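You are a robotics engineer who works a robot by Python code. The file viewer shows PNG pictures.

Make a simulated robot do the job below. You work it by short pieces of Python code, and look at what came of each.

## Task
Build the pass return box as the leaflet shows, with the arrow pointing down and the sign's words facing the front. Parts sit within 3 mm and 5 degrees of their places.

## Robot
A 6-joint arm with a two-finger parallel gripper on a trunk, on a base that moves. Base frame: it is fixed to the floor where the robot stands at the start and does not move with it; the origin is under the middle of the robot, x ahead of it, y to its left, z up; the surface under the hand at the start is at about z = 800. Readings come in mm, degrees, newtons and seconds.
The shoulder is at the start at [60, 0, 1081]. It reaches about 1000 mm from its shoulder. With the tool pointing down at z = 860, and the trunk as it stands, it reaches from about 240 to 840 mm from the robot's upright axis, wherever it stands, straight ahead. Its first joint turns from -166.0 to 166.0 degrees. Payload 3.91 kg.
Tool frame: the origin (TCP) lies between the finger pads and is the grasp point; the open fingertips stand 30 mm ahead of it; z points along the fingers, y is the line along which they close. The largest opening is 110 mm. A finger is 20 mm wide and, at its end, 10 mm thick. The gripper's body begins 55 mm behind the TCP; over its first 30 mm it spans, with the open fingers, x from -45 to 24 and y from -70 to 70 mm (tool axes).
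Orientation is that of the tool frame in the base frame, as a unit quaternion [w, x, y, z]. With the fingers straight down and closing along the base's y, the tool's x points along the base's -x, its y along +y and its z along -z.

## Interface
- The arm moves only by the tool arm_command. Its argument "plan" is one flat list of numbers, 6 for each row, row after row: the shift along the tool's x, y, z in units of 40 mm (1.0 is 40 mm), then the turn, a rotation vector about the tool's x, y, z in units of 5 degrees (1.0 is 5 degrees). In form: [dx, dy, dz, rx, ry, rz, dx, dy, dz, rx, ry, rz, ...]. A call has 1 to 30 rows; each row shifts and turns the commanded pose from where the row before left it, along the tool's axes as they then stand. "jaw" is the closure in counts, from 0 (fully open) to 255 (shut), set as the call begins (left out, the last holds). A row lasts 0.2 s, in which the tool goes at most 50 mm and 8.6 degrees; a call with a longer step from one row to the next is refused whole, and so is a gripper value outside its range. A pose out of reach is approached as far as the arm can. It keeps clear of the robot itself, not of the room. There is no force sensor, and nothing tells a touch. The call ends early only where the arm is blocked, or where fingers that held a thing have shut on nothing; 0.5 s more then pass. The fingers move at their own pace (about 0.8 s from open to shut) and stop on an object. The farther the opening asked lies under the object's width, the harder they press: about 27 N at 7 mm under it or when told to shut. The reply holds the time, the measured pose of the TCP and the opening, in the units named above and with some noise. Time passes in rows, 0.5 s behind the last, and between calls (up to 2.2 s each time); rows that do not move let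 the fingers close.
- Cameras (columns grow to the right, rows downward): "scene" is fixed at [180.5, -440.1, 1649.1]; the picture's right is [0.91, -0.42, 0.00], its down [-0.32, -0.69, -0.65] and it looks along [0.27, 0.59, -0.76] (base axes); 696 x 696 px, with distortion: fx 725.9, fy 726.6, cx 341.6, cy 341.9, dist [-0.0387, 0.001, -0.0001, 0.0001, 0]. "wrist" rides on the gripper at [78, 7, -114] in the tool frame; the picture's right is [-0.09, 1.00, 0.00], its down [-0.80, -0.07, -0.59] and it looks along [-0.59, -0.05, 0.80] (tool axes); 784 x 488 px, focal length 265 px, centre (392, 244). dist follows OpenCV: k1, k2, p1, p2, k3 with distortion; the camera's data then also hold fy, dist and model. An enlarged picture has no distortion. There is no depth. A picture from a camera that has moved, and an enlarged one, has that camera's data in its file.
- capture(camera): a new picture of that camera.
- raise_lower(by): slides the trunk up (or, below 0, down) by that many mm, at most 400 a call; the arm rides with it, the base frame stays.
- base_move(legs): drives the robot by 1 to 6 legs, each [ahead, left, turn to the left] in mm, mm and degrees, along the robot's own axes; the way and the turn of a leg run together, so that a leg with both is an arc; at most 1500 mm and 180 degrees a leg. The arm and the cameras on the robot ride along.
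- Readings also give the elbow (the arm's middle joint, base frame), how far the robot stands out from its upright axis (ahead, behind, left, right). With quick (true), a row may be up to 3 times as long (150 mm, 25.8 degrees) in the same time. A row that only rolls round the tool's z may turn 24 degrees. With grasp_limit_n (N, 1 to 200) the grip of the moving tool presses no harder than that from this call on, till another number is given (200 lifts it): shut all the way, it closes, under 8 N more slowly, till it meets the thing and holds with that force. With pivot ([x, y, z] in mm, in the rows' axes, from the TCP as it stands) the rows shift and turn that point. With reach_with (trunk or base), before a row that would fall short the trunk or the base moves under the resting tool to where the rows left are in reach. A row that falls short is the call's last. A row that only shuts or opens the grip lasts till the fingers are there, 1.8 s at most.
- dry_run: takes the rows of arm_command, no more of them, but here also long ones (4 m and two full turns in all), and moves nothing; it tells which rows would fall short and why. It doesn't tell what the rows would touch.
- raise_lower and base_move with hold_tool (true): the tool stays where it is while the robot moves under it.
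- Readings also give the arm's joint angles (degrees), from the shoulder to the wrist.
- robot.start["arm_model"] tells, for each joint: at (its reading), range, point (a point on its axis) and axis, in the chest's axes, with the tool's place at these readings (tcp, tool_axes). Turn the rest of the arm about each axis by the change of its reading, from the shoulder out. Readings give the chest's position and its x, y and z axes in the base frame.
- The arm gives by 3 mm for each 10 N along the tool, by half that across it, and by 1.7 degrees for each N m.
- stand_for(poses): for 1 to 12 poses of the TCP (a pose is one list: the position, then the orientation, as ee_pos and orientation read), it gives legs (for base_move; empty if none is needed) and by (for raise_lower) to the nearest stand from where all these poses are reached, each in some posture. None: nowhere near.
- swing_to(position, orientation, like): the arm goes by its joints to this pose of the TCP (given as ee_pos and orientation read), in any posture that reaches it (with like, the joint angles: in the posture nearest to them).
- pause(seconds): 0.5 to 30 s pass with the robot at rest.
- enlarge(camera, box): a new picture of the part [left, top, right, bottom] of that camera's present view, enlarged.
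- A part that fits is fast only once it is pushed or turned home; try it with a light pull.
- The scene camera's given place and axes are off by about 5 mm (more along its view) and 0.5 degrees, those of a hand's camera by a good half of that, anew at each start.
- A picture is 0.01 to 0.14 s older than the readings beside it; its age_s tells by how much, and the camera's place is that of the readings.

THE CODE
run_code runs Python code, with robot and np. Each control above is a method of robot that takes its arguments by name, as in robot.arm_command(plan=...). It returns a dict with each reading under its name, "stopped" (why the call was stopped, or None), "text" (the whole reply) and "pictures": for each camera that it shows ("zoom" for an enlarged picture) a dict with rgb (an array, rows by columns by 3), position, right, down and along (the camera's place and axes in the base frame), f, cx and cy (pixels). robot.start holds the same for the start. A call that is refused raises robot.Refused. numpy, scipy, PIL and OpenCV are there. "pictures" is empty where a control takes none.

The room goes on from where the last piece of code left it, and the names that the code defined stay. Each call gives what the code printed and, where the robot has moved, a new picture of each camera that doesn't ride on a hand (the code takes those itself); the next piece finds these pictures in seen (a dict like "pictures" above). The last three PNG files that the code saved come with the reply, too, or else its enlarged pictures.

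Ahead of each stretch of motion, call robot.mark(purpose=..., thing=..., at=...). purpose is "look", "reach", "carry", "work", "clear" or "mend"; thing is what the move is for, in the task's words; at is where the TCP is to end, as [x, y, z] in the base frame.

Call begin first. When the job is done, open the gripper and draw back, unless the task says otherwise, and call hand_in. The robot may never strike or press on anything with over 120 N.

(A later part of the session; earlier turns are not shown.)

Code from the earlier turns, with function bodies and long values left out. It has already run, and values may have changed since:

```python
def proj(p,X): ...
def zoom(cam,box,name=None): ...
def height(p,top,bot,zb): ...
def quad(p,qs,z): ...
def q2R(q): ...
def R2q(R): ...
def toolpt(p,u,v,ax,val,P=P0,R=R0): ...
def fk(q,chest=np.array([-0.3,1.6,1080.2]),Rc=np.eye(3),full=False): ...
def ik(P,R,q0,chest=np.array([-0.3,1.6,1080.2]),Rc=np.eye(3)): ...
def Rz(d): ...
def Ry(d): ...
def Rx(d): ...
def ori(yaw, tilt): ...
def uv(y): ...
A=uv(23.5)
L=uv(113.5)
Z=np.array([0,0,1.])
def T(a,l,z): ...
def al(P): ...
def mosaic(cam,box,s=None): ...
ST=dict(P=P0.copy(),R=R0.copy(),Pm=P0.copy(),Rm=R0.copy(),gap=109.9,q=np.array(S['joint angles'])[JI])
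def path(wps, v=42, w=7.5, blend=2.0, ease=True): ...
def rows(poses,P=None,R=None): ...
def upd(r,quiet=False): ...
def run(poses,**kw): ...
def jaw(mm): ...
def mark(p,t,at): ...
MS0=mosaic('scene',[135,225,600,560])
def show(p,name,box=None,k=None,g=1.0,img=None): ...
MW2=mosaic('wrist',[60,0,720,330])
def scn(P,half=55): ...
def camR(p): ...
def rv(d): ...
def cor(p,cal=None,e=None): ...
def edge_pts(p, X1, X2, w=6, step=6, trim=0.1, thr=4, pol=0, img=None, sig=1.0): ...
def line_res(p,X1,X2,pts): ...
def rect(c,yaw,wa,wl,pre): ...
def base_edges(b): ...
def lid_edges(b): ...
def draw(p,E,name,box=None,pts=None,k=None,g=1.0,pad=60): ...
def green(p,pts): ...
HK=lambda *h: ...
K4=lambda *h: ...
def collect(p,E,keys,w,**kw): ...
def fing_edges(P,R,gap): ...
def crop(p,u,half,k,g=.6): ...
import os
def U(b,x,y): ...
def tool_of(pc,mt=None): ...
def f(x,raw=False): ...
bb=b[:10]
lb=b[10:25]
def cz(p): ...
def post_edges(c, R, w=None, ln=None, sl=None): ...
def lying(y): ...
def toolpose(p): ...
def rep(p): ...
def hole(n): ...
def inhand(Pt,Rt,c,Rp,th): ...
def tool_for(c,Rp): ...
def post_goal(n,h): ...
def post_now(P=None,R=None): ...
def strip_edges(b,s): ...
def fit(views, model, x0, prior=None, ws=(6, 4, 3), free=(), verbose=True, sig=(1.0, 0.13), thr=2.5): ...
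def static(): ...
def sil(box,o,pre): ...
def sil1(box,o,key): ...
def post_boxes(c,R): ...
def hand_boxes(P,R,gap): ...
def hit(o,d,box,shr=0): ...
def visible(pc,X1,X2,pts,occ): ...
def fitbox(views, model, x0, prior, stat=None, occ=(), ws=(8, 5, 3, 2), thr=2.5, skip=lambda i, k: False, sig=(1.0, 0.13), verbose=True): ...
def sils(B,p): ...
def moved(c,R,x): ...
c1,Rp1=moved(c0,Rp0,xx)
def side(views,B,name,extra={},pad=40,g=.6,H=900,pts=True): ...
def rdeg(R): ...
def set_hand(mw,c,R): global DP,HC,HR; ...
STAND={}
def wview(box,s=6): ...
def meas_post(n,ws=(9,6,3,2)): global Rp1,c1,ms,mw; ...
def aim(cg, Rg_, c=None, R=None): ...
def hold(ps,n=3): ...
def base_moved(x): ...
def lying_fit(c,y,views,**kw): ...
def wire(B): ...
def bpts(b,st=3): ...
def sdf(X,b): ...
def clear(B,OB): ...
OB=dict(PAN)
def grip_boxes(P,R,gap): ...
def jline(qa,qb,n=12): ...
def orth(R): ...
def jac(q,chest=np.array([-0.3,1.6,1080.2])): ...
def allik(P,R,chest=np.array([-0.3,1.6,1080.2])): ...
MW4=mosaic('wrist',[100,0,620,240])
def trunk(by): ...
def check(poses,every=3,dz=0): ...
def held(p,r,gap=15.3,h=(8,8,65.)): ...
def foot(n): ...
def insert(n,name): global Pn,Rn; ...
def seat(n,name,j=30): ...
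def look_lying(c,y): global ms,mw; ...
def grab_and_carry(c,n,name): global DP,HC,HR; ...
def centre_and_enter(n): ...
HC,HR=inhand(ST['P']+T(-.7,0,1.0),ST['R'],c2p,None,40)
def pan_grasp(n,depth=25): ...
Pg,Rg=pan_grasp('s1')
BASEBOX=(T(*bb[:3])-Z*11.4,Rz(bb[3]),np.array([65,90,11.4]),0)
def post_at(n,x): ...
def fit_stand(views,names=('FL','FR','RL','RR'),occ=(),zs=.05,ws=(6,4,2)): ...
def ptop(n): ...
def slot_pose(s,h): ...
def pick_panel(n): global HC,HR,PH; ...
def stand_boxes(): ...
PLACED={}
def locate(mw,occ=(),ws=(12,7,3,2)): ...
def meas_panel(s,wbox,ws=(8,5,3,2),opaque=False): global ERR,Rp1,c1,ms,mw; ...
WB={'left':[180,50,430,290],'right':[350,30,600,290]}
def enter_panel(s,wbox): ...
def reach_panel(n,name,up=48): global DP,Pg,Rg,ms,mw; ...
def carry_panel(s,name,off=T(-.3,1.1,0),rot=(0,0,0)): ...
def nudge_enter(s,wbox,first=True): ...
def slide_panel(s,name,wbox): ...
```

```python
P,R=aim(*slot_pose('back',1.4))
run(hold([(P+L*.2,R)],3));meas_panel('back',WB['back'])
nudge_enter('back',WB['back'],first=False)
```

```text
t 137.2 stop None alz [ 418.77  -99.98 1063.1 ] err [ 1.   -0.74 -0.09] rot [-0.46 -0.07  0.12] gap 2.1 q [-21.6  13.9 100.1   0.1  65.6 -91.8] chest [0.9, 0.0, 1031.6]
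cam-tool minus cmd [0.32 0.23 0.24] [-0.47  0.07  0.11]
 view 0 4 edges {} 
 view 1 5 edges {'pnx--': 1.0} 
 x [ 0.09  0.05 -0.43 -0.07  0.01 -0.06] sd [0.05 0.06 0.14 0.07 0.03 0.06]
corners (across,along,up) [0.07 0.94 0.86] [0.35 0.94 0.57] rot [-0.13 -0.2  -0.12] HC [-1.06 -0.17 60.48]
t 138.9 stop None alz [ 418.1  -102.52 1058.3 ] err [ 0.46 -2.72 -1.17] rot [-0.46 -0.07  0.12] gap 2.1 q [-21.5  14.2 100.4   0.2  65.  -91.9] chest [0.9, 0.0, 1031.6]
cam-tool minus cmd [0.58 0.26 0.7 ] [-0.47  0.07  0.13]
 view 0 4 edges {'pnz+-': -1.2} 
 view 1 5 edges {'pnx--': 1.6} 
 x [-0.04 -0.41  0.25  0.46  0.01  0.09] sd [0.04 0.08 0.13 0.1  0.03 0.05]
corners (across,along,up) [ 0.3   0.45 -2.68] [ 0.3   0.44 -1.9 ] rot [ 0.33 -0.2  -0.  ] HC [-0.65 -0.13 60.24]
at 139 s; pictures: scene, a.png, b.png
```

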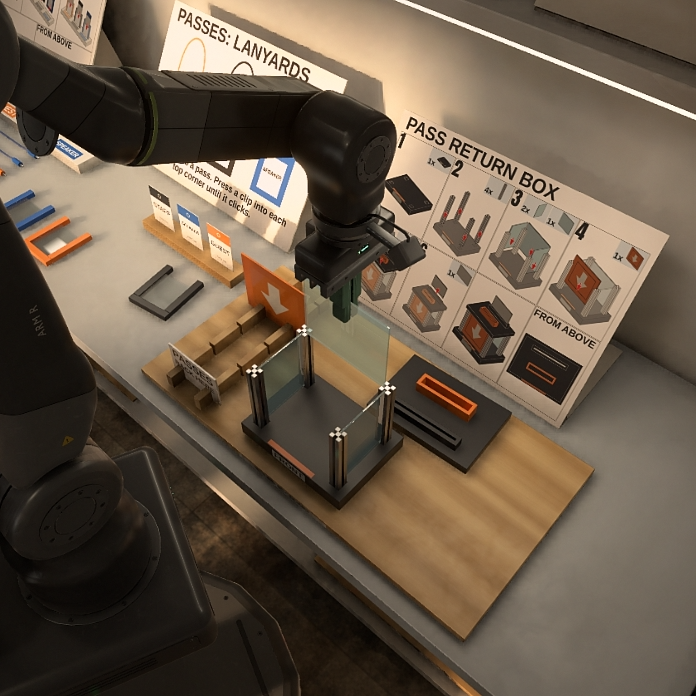

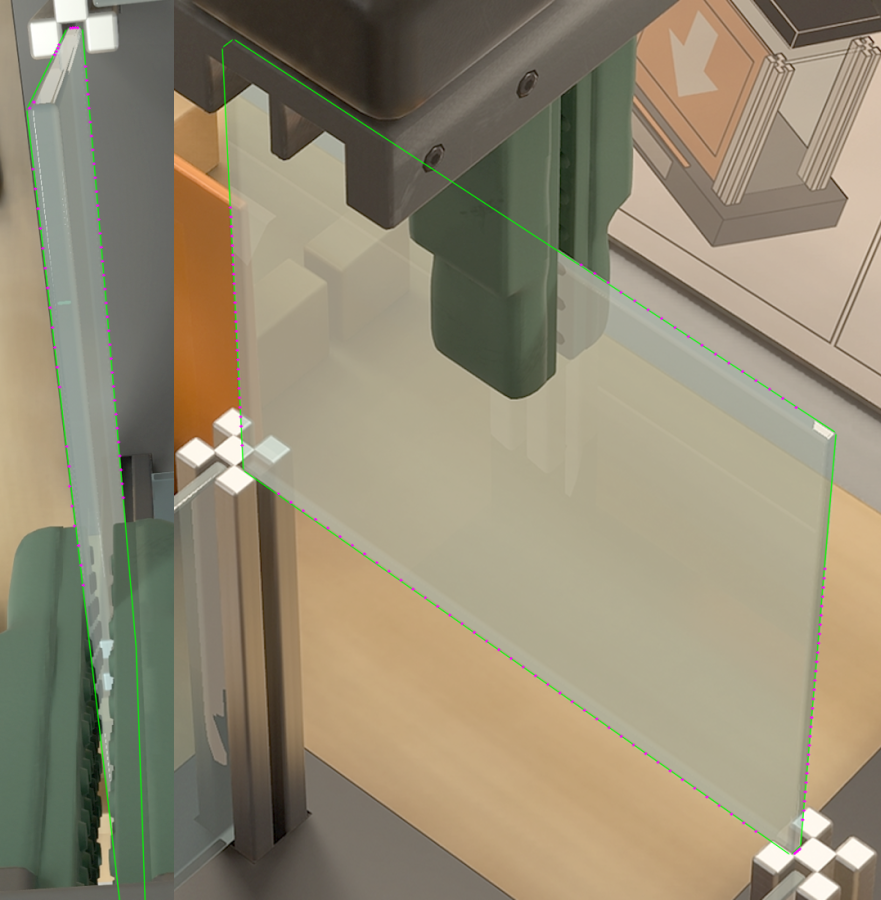

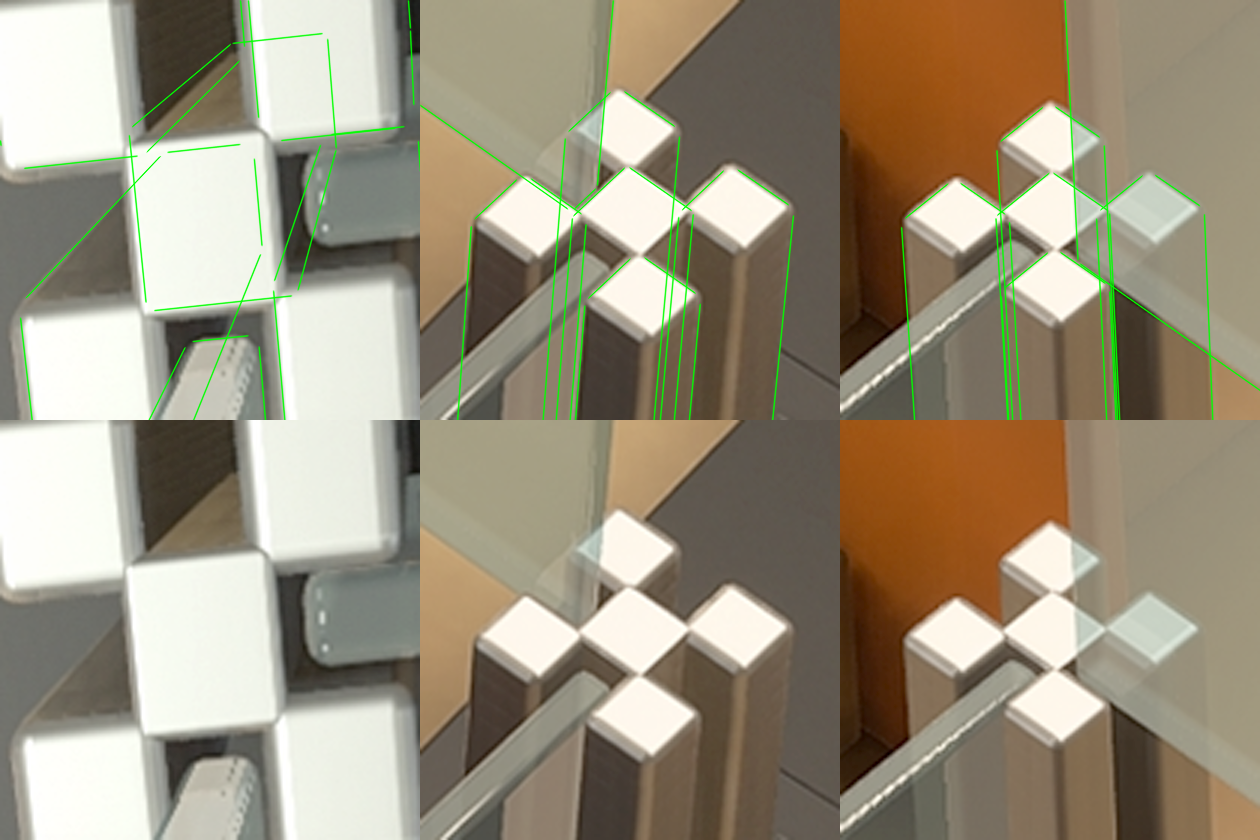

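```python
def slide_panel(s,name,wbox):
    cg,Rs=slot_pose(s,0);P2,R2=aim(cg,Rs)
    P=ST['P']+(P2-ST['P'])*[.7,.7,1];R=rv(.7*rdeg(R2@ST['R'].T))@ST['R']
    hs=[-6,-13,-23,-36,-50,-64,-78,-90,-100,-106,-110,-111.6,-112.2]
    run(hold([(P+Z*h,R) for h in hs],2));meas_panel(s,wbox)
    if ERR[:,2].mean()<-110.4:
        mark('clear',name,ST['P']+Z*45);run([(ST['P'],R)],jaw=jaw(26))
        PLACED[s]=(*slot_pose(s,-111.8),PH.copy(),.4);OB[s+'_in']=PLACED[s];return True
if slide_panel('back','back panel',[330,0,640,290]):
    os.replace('a.png','c.png');reach_panel('front','arrow panel')
```

```text
t 142.0 stop None alz [ 417.8  -101.95  950.  ] err [ 0.09 -2.31  0.43] rot [-0.39 -0.17 -0.04] gap 2.1 q [-21.5  25.3 108.5  -0.1  45.8 -91.8] chest [1.0, 0.2, 1031.6]
cam-tool minus cmd [ 0.25 -0.33  0.51] [-0.44 -0.08  0.18]
 view 0 2 edges {} 
 view 1 2 edges {} 
 x [-0.13 -0.    1.81  0.03 -0.06 -0.02] sd [0.05 1.5  0.18 0.26 0.03 0.09]
corners (across,along,up) [   0.01   -0.39 -110.75] [  -0.05   -0.39 -110.4 ] rot [ 0.15 -0.26  0.03] HC [-0.64 -0.01 58.42]
t 142.8 stop None alz [ 418.56 -101.2   949.1 ] err [ 0.85 -1.56 -0.47] rot [-0.39 -0.17 -0.04] gap 26.5 q [-21.6  25.4 108.6  -0.1  45.7 -91.7] chest [1.1, 0.1, 1031.6]
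[(10.9, 'tm', 'back_in'), (23.3, 'tm', 'back_in'), (30.1, 'tp', 'back_in'), (27.5, 'tp', 'RL'), (27.0, 'tp', 'RL'), (36.3, 'tp', 'RL'), (50.7, 'tm', 'front'), (50.5, 'tm', 'front'), (42.7, 'tp', 'front'), (25.8, 'tp', 'front'), (18.8, 'tp', 'front')]
t 145.8 stop None alz [484.57  94.74 967.1 ] err [ 1.16 -1.83 -1.28] rot [-0.38 -0.25 -0.09] gap 26.5 q [-47.5  30.9  95.3  -0.4  53.7 -65.6] chest [1.3, -0.4, 1031.1]
FL [-0.01  0.   -0.01 -0.02 -0.06 -0.  ] top [ -0.05   0.03 111.8 ]
FR [ 0.1  -0.15  0.07 -0.    0.28 -0.  ] top [  0.09  -0.31 111.8 ]
RL [ 0.11 -0.05 -0.06  0.05 -0.08  0.  ] top [  0.22   0.07 111.8 ]
RR [ 0.05 -0.17  0.1  -0.05  0.06 -0.  ] top [ -0.08  -0.4  111.8 ]
at 146 s; pictures: scene, c.png, a.png, b.png
```

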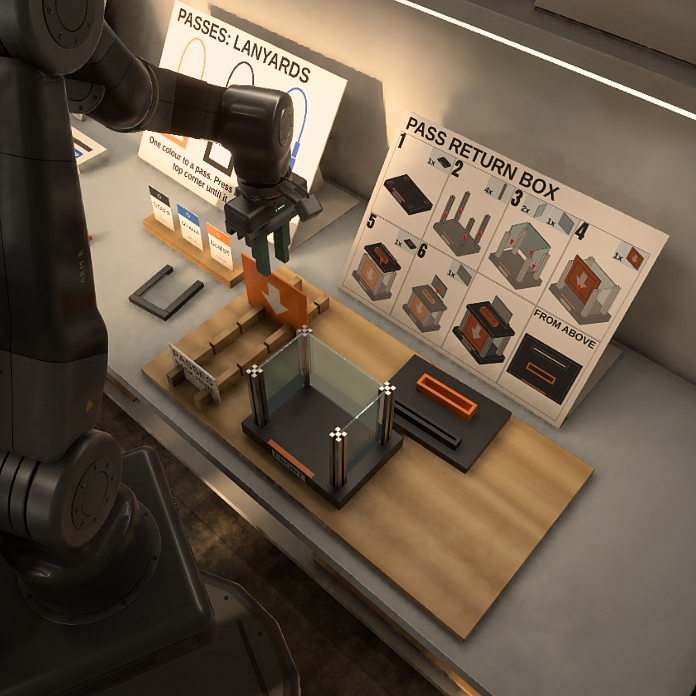

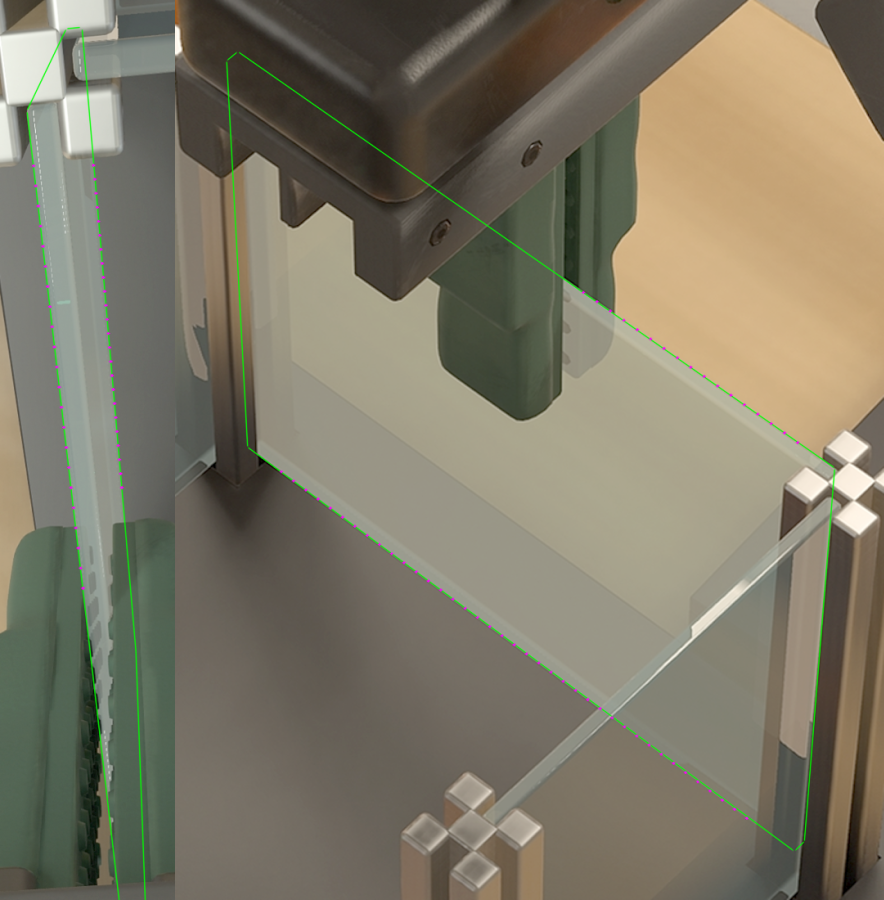

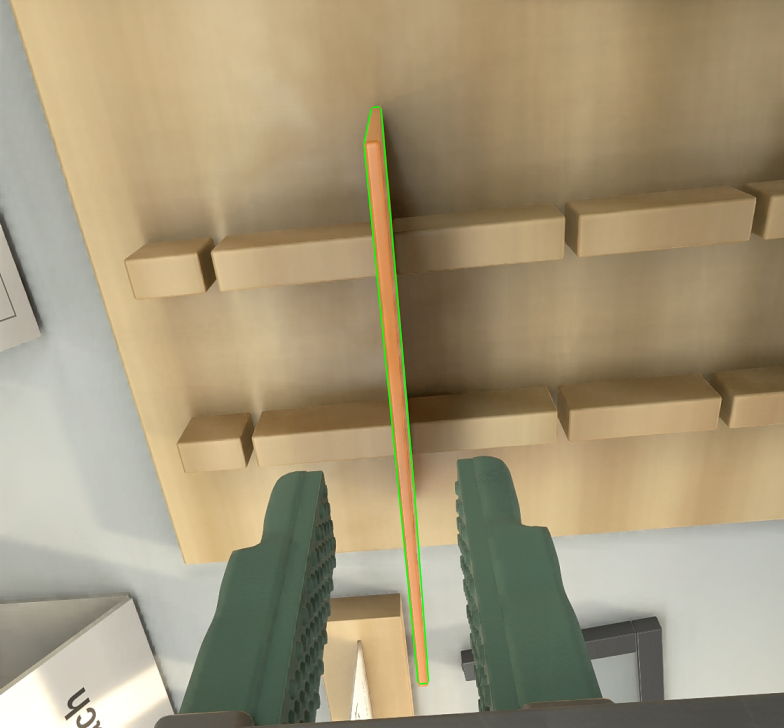

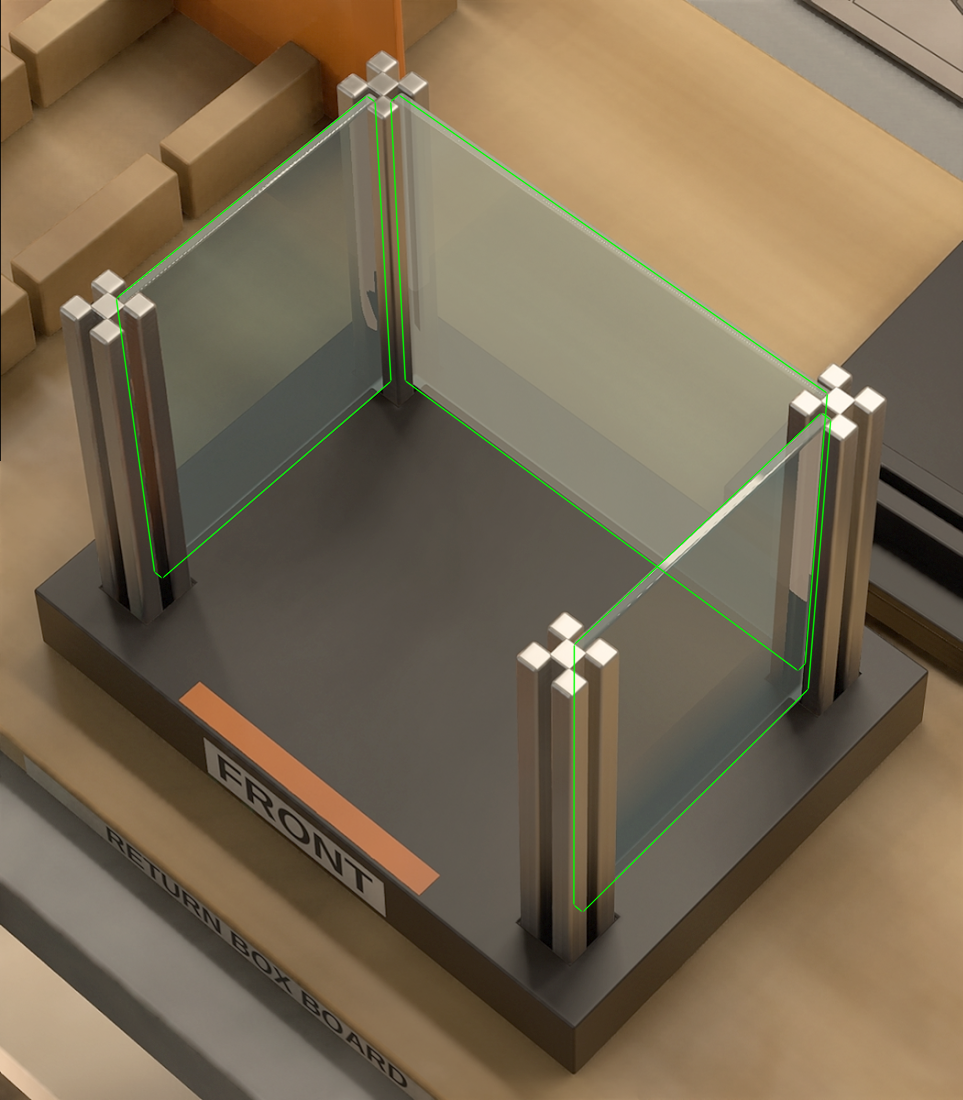

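```python
STAND['FR']=post_at('FR',np.array([.1,-.12,0,0,.1,0]))
Pg=Pg-A*.5
pick_panel('front');HC[2]-=1.0;HC[0]-=.8
carry_panel('front','arrow panel',off=T(-.4,.7,0),rot=(.25,-.1,-.15))
DP=T(.4,-.6,0.2);meas_panel('front',WB['front'],ws=(12,7,4,2))
```

```text
t 147.3 stop None alz [483.85  95.59 924.9 ] err [ 0.94 -0.98 -3.48] rot [-0.35 -0.09 -0.09] gap 26.5 q [-47.6  35.1  97.3  -0.5  47.6 -65.5] chest [1.3, -0.4, 1031.1]
t 147.8 stop None alz [483.98  95.65 925.3 ] err [ 1.07 -0.92 -3.08] rot [-0.41  0.   -0.24] gap 2.4 q [-47.6  35.1  97.2  -0.5  47.8 -65.5] chest [1.3, -0.4, 1031.1]
[-0.    0.   60.69]
(22.7, 'part', 'FR')
t 151.9 stop None alz [ 328.07 -101.43 1064.8 ] err [-0.05 -2.35 -0.62] rot [-0.35  0.04 -0.17] gap 2.1 q [-21.1   2.1 111.7  -0.1  65.9 -92.2] chest [-0.3, -0.6, 1030.9]
cam-tool minus cmd [ 0.21 -0.98  1.01] [-0.35  0.01  0.  ]
 view 0 3 edges {} 
 view 1 5 edges {'pnz+-': -1.2} 
 x [ 0.07 -0.48 -0.3   0.37  0.06  0.05] sd [0.04 0.05 0.12 0.07 0.02 0.04]
corners (across,along,up) [-0.09 -0.6   3.9 ] [ 0.14 -0.6   4.52] rot [ 0.27 -0.04 -0.1 ] HC [-0.32 -0.07 59.99]
at 152 s; pictures: scene, a.png, b.png
```

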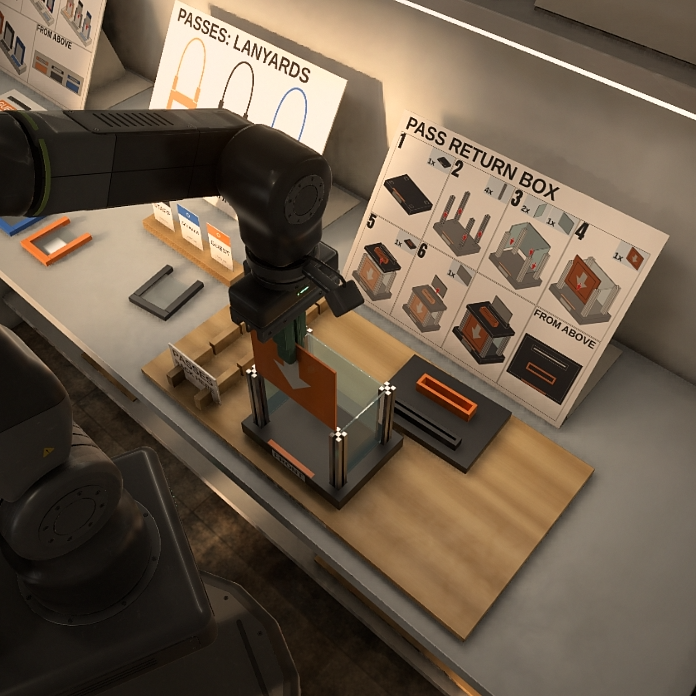

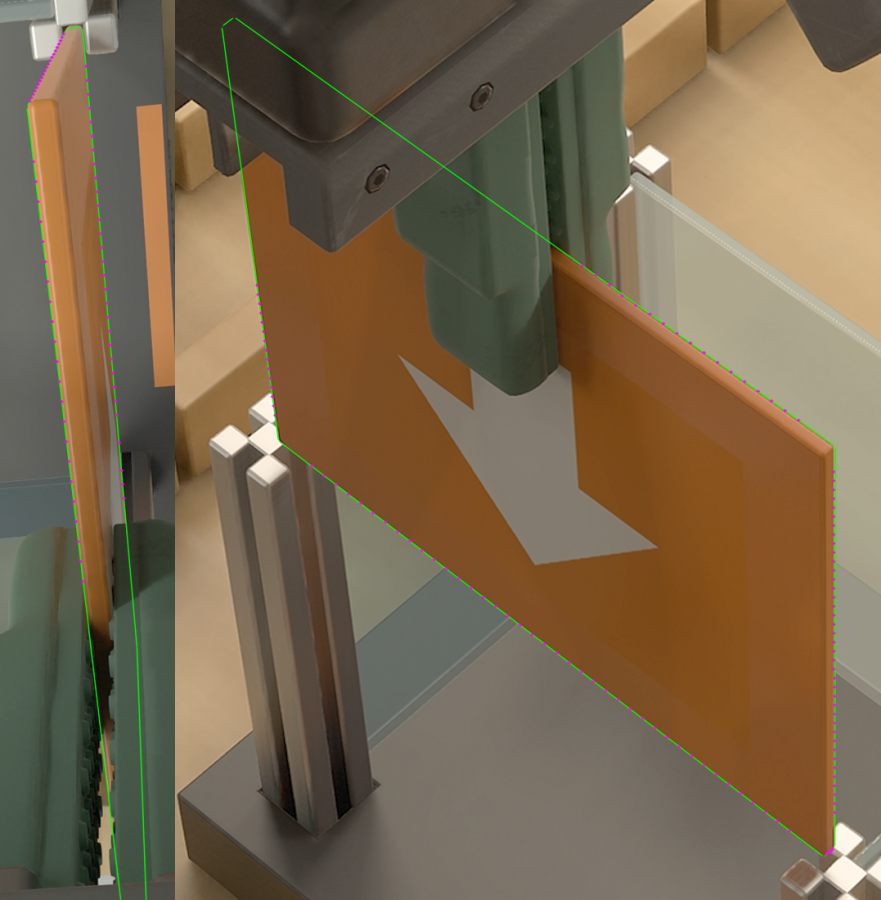

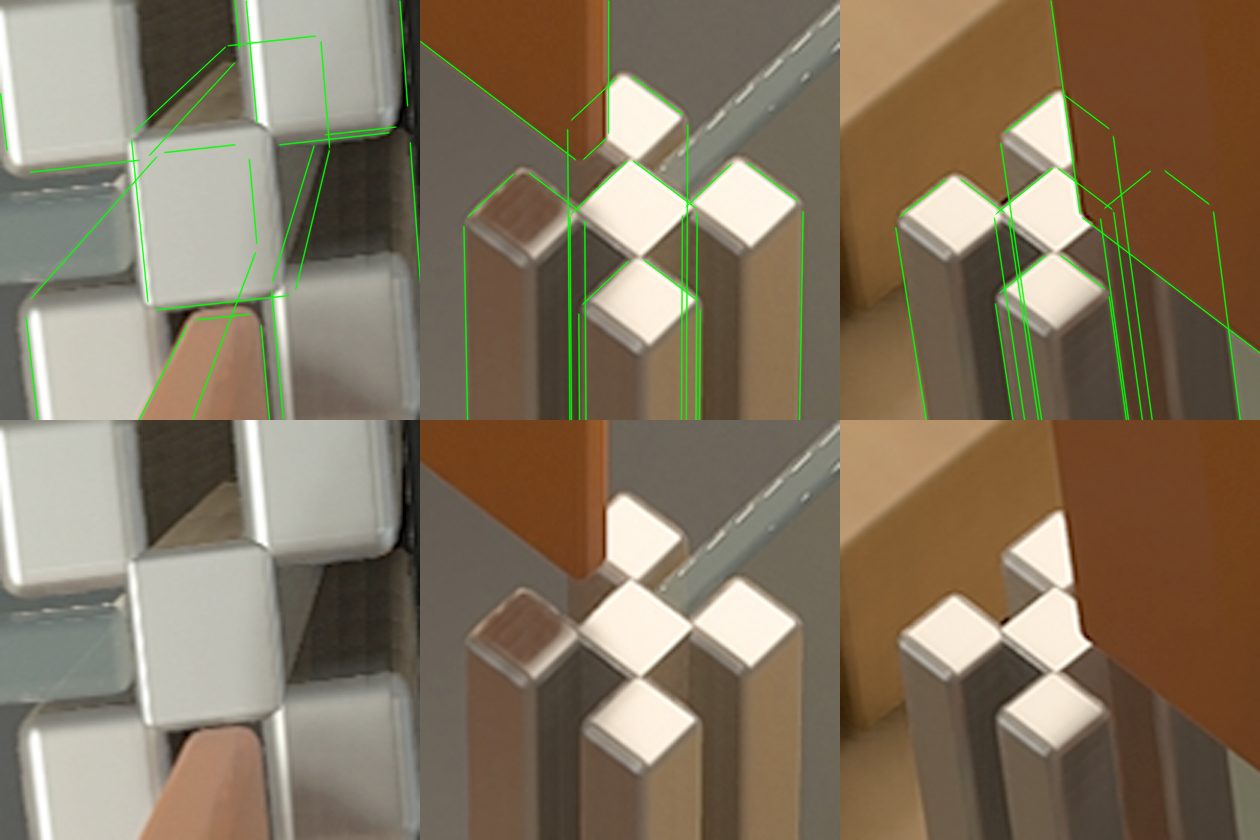

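```python
run(hold([(ST['P']+T(0,.3,-2.9),ST['R'])],3));meas_panel('front',WB['front'])
nudge_enter('front',WB['front'],first=False)
```

```text
t 152.8 stop None alz [ 329.08 -101.11 1062.8 ] err [ 0.96 -2.33  0.28] rot [-0.35  0.04 -0.17] gap 2.1 q [-21.1   2.4 112.   -0.1  65.3 -92.2] chest [-0.3, -0.6, 1030.9]
cam-tool minus cmd [ 0.24 -1.2   0.96] [-0.32  0.   -0.01]
 view 0 4 edges {} 
 view 1 5 edges {'pnz+-': -1.5} 
 x [-0.03 -0.08  0.07 -0.11  0.01  0.01] sd [0.04 0.05 0.13 0.06 0.03 0.04]
corners (across,along,up) [-0.1  -0.66  1.12] [ 0.14 -0.66  1.55] rot [ 0.19 -0.04 -0.1 ] HC [-0.24 -0.04 59.92]
t 154.5 stop None alz [ 328.44  -99.3  1058.  ] err [ 0.34 -0.92 -0.18] rot [-0.35  0.04 -0.17] gap 2.1 q [-21.3   2.8 112.5  -0.1  64.4 -92. ] chest [-0.3, -0.6, 1030.9]
cam-tool minus cmd [ 0.23 -0.76  0.82] [-0.32  0.02 -0.02]
 view 0 3 edges {} 
 view 1 5 edges {} 
 x [ 0.02  0.1   0.03  0.15 -0.01  0.  ] sd [0.04 0.05 0.12 0.07 0.03 0.04]
corners (across,along,up) [-0.13  0.44 -3.51] [ 0.12  0.44 -2.72] rot [ 0.34 -0.03 -0.11] HC [-0.35 -0.06 59.9 ]
at 155 s; pictures: scene, a.png, b.png
```

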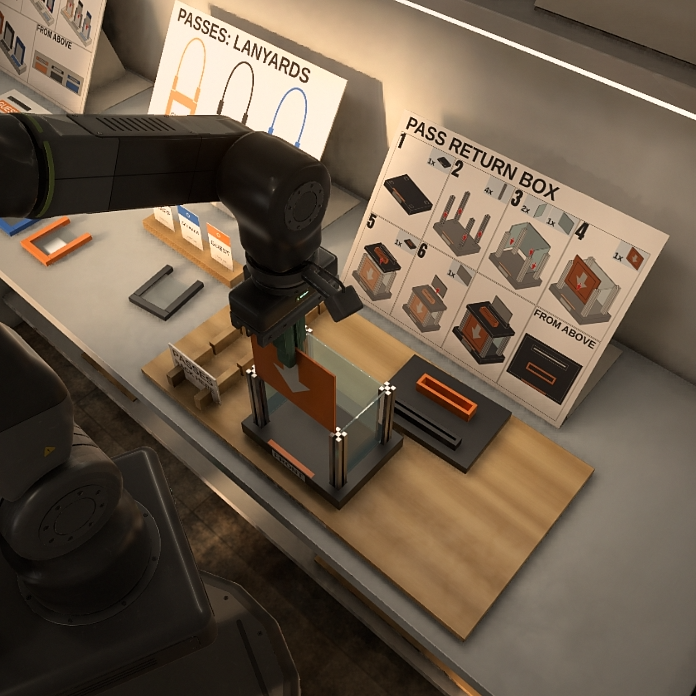

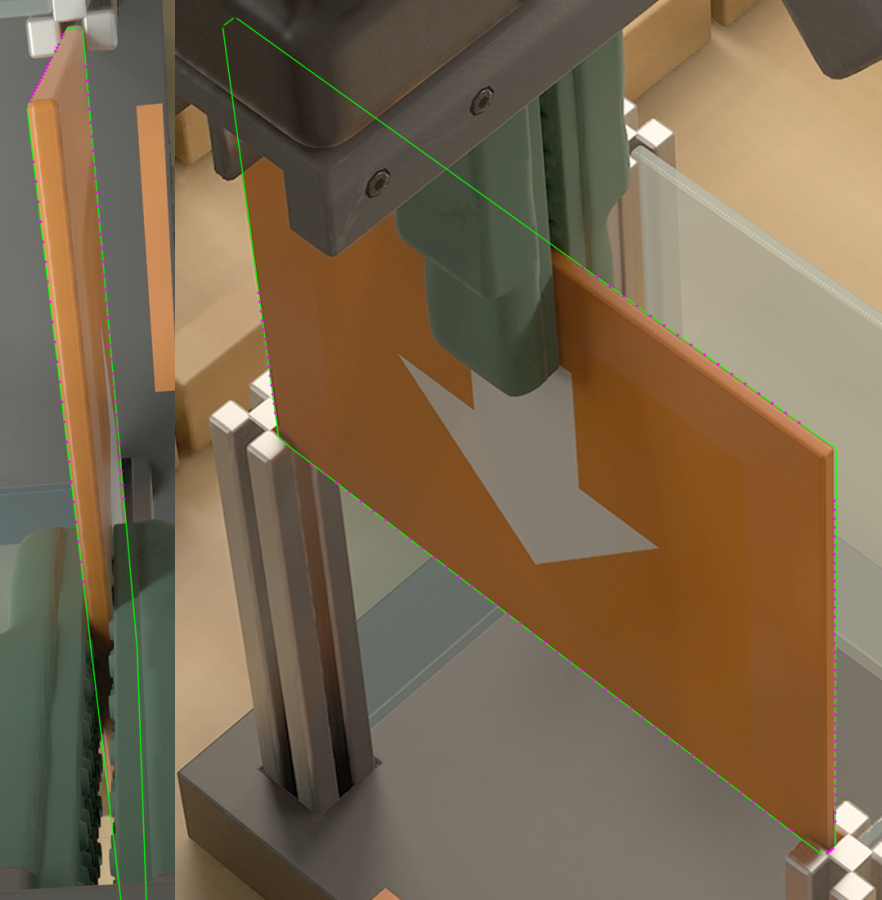

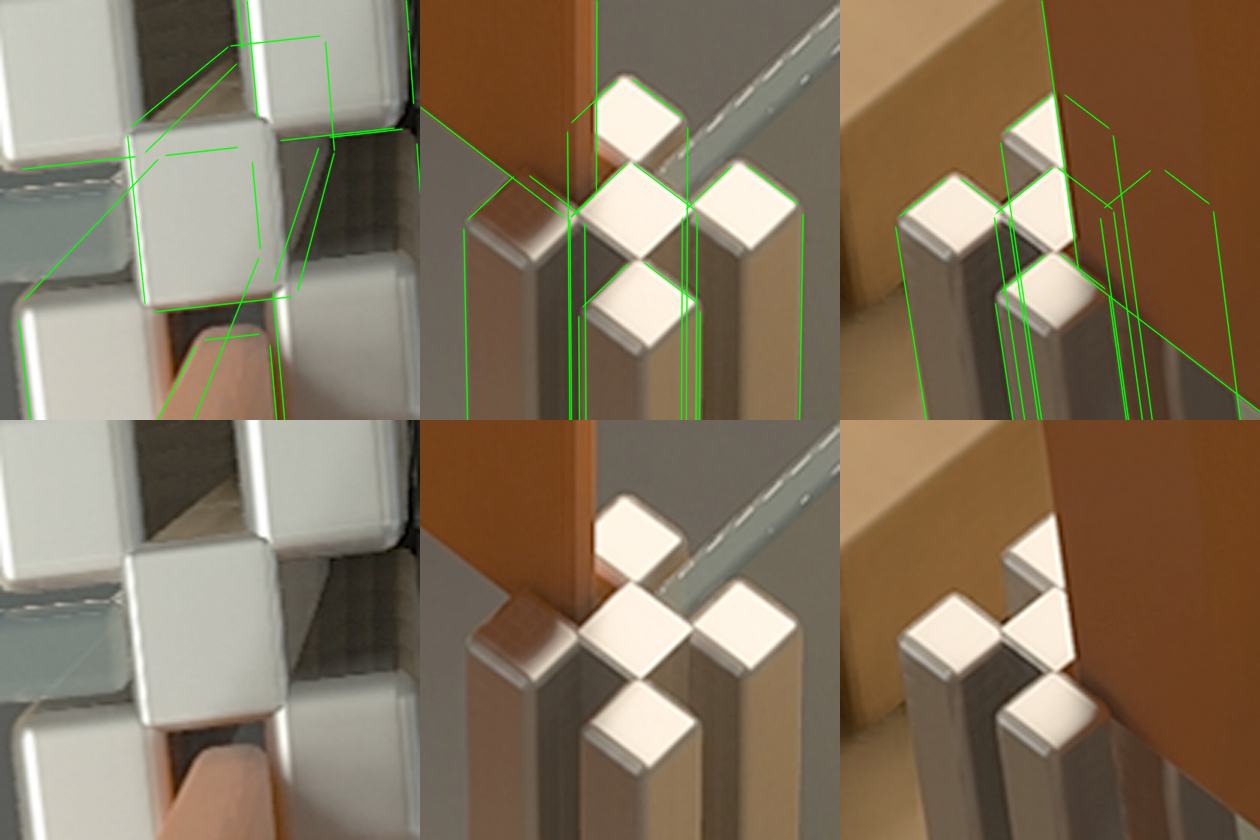

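```python
assert slide_panel('front','arrow panel',[130,0,440,290])
os.replace('a.png','c.png')
cL=T(*lb[:3]);yL=lb[3]
Rg=ori(yL+90,0);Pg=cL+uv(yL)*lb[6]+Z*32.6+T(-.6,1,0)
OB.pop('lid')
P1=Pg.copy();P1[2]=995
ps=path([(ST['P']+Z*58,ST['R']),(P1,Rg),(Pg+Z*32,Rg)],v=32,blend=.9);check(ps)
cl=[clear(grip_boxes(p,r,42),OB) for p,r in ps];print(cl);assert min(x[0] for x in cl)>10
mark('reach','lid',Pg);run(hold(ps,3),jaw=jaw(42));DP=T(.6,-1,0)
MW6=wview([220,0,620,290],6);MS6=mosaic('scene',[235,315,520,515])
draw(cor(MW6),lid_edges(lb),'a.png',g=.7);draw(cor(MS6),{**sils(PLACED,MS6),**lid_edges(lb)},'b.png',g=.7)
fit_stand([MS6],occ=[PLACED['front']])
```

```text
t 157.6 stop None alz [ 327.53 -100.65  951.4 ] err [-0.62 -2.44  2.3 ] rot [-0.24 -0.21 -0.24] gap 2.1 q [-21.2  16.3 122.   -0.2  41.4 -92. ] chest [-0.0, -0.4, 1030.9]
cam-tool minus cmd [ 0.67 -1.26  1.54] [-0.05  0.11 -0.22]
 view 0 2 edges {} 
 view 1 2 edges {} 
 x [-0.01 -0.    0.03  0.02  0.01  0.02] sd [0.05 1.5  0.21 0.3  0.03 0.08]
corners (across,along,up) [  -0.01    0.17 -111.9 ] [   0.48    0.17 -111.01] rot [ 0.38  0.09 -0.21] HC [-0.35 -0.05 59.87]
t 158.4 stop None alz [ 327.9  -100.81  948.8 ] err [-0.26 -2.59 -0.3 ] rot [-0.2  -0.05 -0.24] gap 26.2 q [-21.3  16.6 122.1  -0.3  41.1 -91.9] chest [-0.0, -0.5, 1030.9]
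0 [328.15 -98.22 964.61] [-21.92  14.1  121.06  -0.09  44.74 -91.51] dq 3.6 e 0.0
3 [ 374.02 -119.34 1004.33] [-18.42  14.86 110.7   -0.08  54.37 -95.66] dq 4.3 e 0.0
6 [ 458.42 -158.21  999.24] [ -14.13   25.85   96.6    -0.08   57.5  -101.11] dq 4.9 e 0.0
9 [ 527.34 -189.95  978.01] [ -11.8    35.8    84.7    -0.09   59.47 -104.38] dq 3.0 e 0.0
12 [ 528.72 -190.59  898.8 ] [ -11.75   43.33   87.73   -0.11   48.92 -104.43] dq 2.4 e 0.0
13 [ 528.72 -190.59  891.04] [ -11.75   44.12   87.92   -0.11   47.92 -104.43] dq 1.0 e 0.0
[(19.2, 'tm', 'front_in'), (24.7, 'tp', 'front_in'), (29.8, 'tp', 'front_in'), (31.3, 'tm', 'back_in'), (27.4, 'tm', 'back_in'), (24.3, 'tp', 'RR'), (22.0, 'tp', 'RR'), (35.2, 'tp', 'RR'), (58.0, 'tp', 'RR'), (68.6, 'fp', 'RR'), (64.9, 'fp', 'RR'), (48.4, 'rail', 'RR'), (41.8, 'rail', 'RR'), (41.3, 'rail', 'RR')]
t 161.9 stop None alz [ 529.75 -192.83  890.4 ] err [ 1.03 -2.24 -0.64] rot [-0.19 -0.13 -0.09] gap 41.6 q [ -11.4   44.    88.    -0.2   47.8 -104.5] chest [1.3, 0.3, 1031.0]
FL [ 0.1  -0.07 -0.03  0.04  0.08 -0.  ] top [  0.18  -0.01 111.8 ]
FR [ 0.11 -0.16  0.07 -0.01  0.34 -0.  ] top [  0.08  -0.31 111.8 ]
RL [ 0.09 -0.04 -0.02  0.04  0.08 -0.  ] top [  0.18   0.01 111.8 ]
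RR [ 0.1  -0.23  0.07 -0.09  0.21 -0.  ] top [ -0.1   -0.39 111.8 ]
at 162 s; pictures: scene, c.png, a.png, b.png
```

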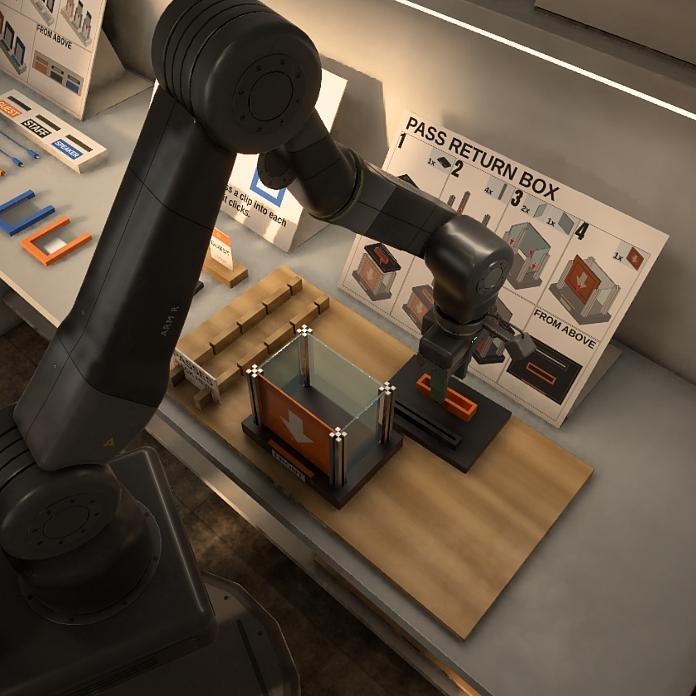

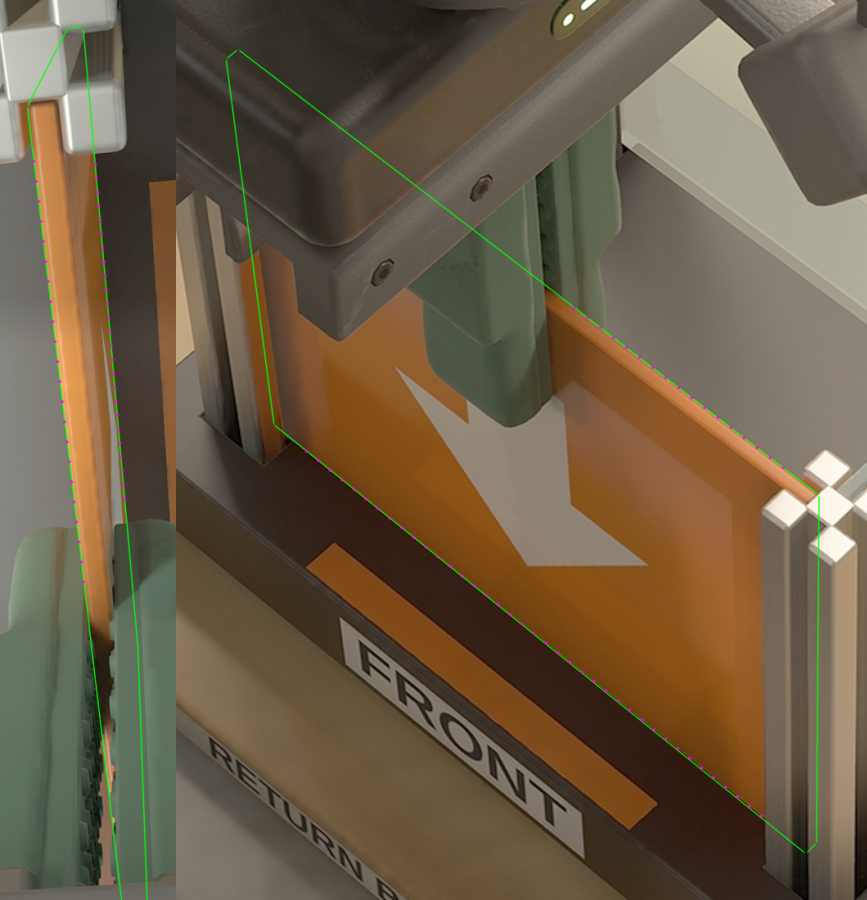

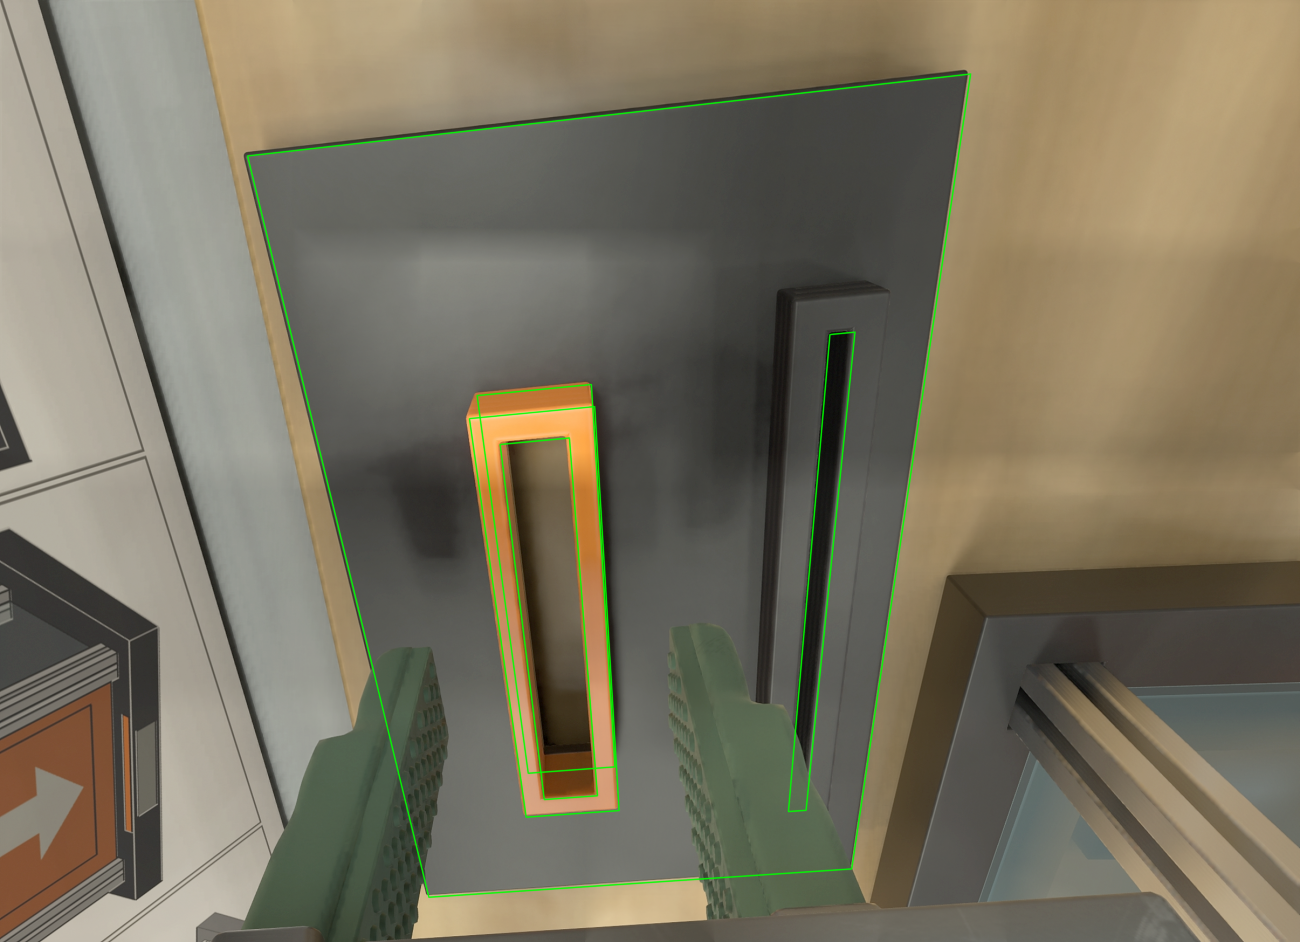

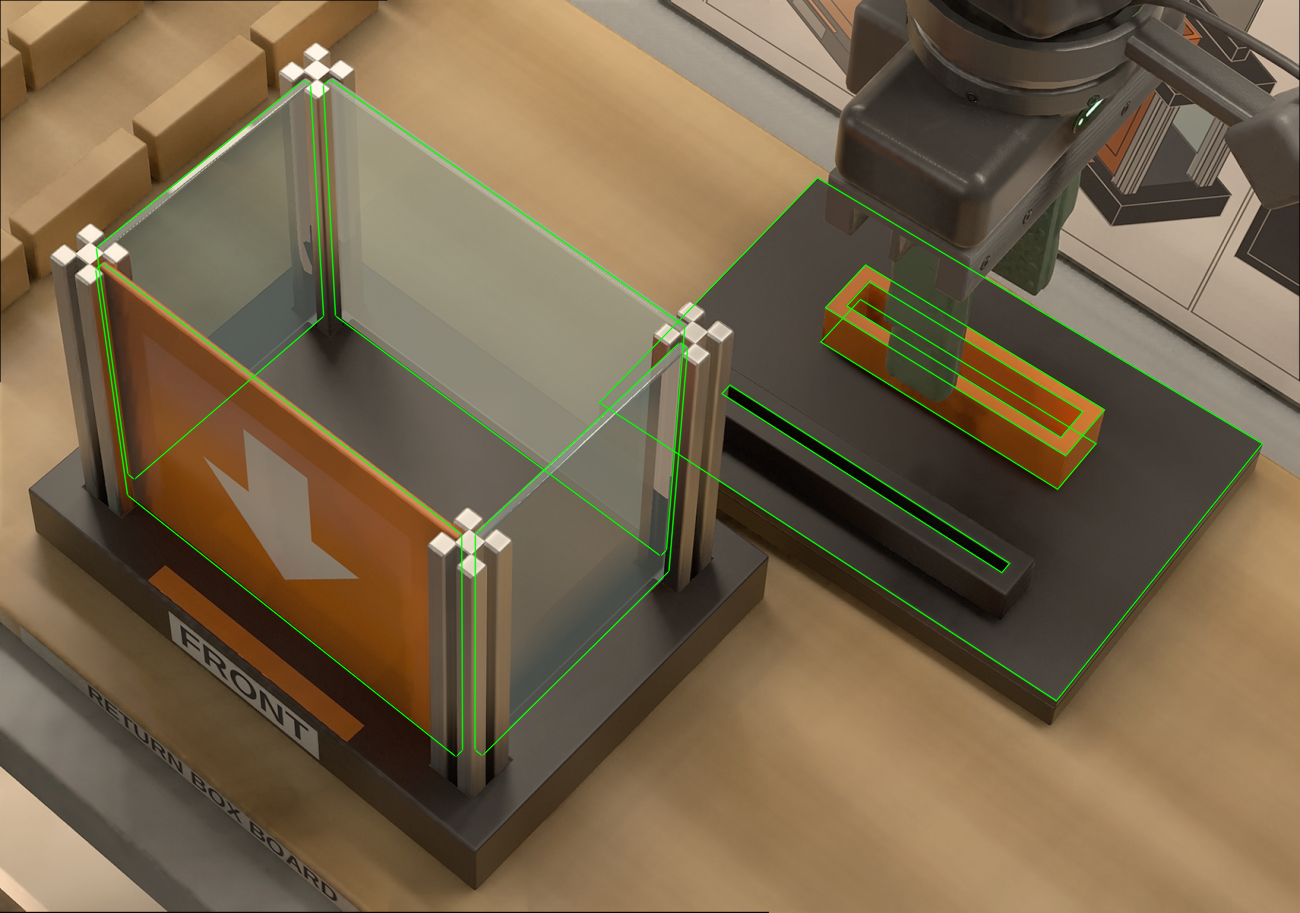

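```python
LD=np.array([58.4,83.5,6.9,15.05,11.,44.,17.8])
def lid_boxes(c,R,d=None):  # c: centre of the lid's top face; x points to the chute
    d=LD if d is None else d
    return {'lid':(c-R[:,2]*d[2],R,d[:3].copy(),.5),'fun':(c+R@[d[3],0,d[6]/2],R,np.array([d[4],d[5],d[6]/2]),.3)}
fit([(MW6,K4('l','f','s')+['bR','bB'])],lambda x:{**static(),**lid_edges(lb)},[],free=[0],ws=(12,7,4),verbose=False)
xx=fitbox([MS0,MW2,MW4,MW6],lambda x:lid_boxes(cL+T(*x[:3]),Rz(yL+x[3]),LD+x[4:]),np.zeros(11),[1]*11,stat={3:['bR','bB','uR']},occ=[BASEBOX],ws=(6,4,2))
cL2=cL+T(*xx[:3]);yL2=yL+xx[3];LD=LD+xx[4:];print(LD);rep(MW6)
run(hold(path([(Pg,Rg)],v=14),1));run([(ST['P'],ST['R'])],jaw=255)
assert 19<ST['gap']<23
HR=Rg.T@Rz(yL);HC=Rg.T@(cL2-Pg-T(.7,-1.3,0));HC[1]=LD[3];print(HC)
TOPC=np.mean([ptop(n) for n in STAND],0);TOPC[2]=bb[2]+111.8;print(al(TOPC))
def lid_goal(h): return TOPC+Z*(h+2*LD[2]),Rz(bb[3]-180)
Pi,Ri=tool_for(*lid_goal(5));Pi=Pi+T(-.5,1,0)
Pu=Pg.copy();Pu[2]=Pi[2]+22;Pm=(Pu+Pi)/2;Pm[2]=Pi[2]+24
ps=path([(Pu,Rg),(Pm,ori(yL-2,0)),(Pi+Z*20,Ri),(Pi,Ri)],v=30,w=8.3,blend=1.2);check(ps,4)
def held_lid(p,r): return {**grip_boxes(p,r,22),**lid_boxes(p+r@HC,r@HR)}
cl=[clear(held_lid(p,r),OB) for p,r in ps];print(len(ps),cl)
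```

```text
view 0 12 edges {} 
 view 1 11 edges {} 
 view 2 12 edges {} 
 view 3 13 edges {'bR': 1.5} [-0.97  0.83 -0.01  0.09  0.09  0.02]
 x [ 0.03 -0.06  0.09 -0.01 -0.01 -0.03  0.2  -0.04 -0.03 -0.02 -0.01] sd [0.04 0.02 0.08 0.03 0.05 0.04 0.09 0.05 0.02 0.03 0.09]
[58.39 83.47  7.1  15.01 10.97 43.98 17.79]
cam-tool minus cmd [ 0.23 -0.93  0.15] [-0.09 -0.01 -0.15]
t 163.0 stop None alz [ 529.58 -192.97  859.2 ] err [ 0.86 -2.39  0.16] rot [-0.16  0.03 -0.09] gap 41.6 q [ -11.3   47.5   88.4   -0.2   44.  -104.6] chest [1.4, 0.3, 1031.0]
t 163.8 stop None alz [ 529.44 -193.79  859.1 ] err [ 0.72 -3.2   0.06] rot [-0.16  0.03 -0.09] gap 21.3 q [ -11.4   47.5   88.4   -0.3   44.1 -104.5] chest [1.3, 0.3, 1031.0]
[-0.25 15.01 32.51]
[373.58 -99.1  947.22]
0 [ 528.72 -190.59  873.9 ] [ -11.74   45.94   88.29   -0.11   45.74 -104.43] dq 1.6 e 0.0
4 [ 528.61 -190.53  992.33] [ -11.77   34.79   83.61   -0.09   61.57 -104.32] dq 4.1 e 0.0
8 [ 505.45 -177.94 1021.48] [-12.7   29.66  86.36  -0.09  63.96 -78.42] dq 8.5 e 0.0
12 [ 474.95 -161.37 1022.2 ] [-14.09  25.74  92.19  -0.09  62.05 -44.15] dq 8.6 e 0.0
16 [ 444.43 -144.78 1022.78] [-15.71  21.8   97.74  -0.09  60.44  -9.64] dq 8.7 e 0.0
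20 [ 413.55 -128.   1021.54] [-17.65  17.92 103.22  -0.1   58.84  25.19] dq 8.7 e 0.0
24 [ 382.63 -111.2  1020.09] [-19.98  13.95 108.49  -0.1   57.55  60.41] dq 8.8 e 0.0
28 [ 358.07  -97.85 1006.36] [-22.19  12.11 113.57  -0.1   54.3   88.74] dq 2.4 e 0.0
29 [358.07 -97.85 998.94] [-22.19  12.99 114.18  -0.1   52.82  88.74] dq 1.5 e 0.0
30 [(12.9, 'lid', 'base'), (25.1, 'lid', 'base'), (27.3, 'lid', 'RR'), (27.3, 'lid', 'RR'), (27.2, 'lid', 'RR'), (32.3, 'lid', 'RR'), (34.4, 'lid', 'RR'), (29.8, 'lid', 'RR'), (27.5, 'lid', 'RR'), (27.7, 'lid', 'RR'), (27.9, 'lid', 'RR'), (28.1, 'lid', 'RR'), (28.3, 'lid', 'RR'), (28.4, 'lid', 'RR'), (28.6, 'lid', 'RR'), (28.8, 'lid', 'RR'), (28.8, 'lid', 'RR'), (28.7, 'lid', 'RR'), (28.3, 'lid', 'RR'), (28.0, 'lid', 'RR'), (27.6, 'lid', 'RR'), (27.2, 'lid', 'RL'), (26.9, 'lid', 'RR'), (26.5, 'lid', 'RL'), (26.2, 'lid', 'RR'), (25.8, 'lid', 'RR'), (25.4, 'lid', 'FR'), (24.5, 'lid', 'FR'), (12.4, 'lid', 'FR'), (5.0, 'lid', 'RR')]
at 164 s; pictures: scene
```

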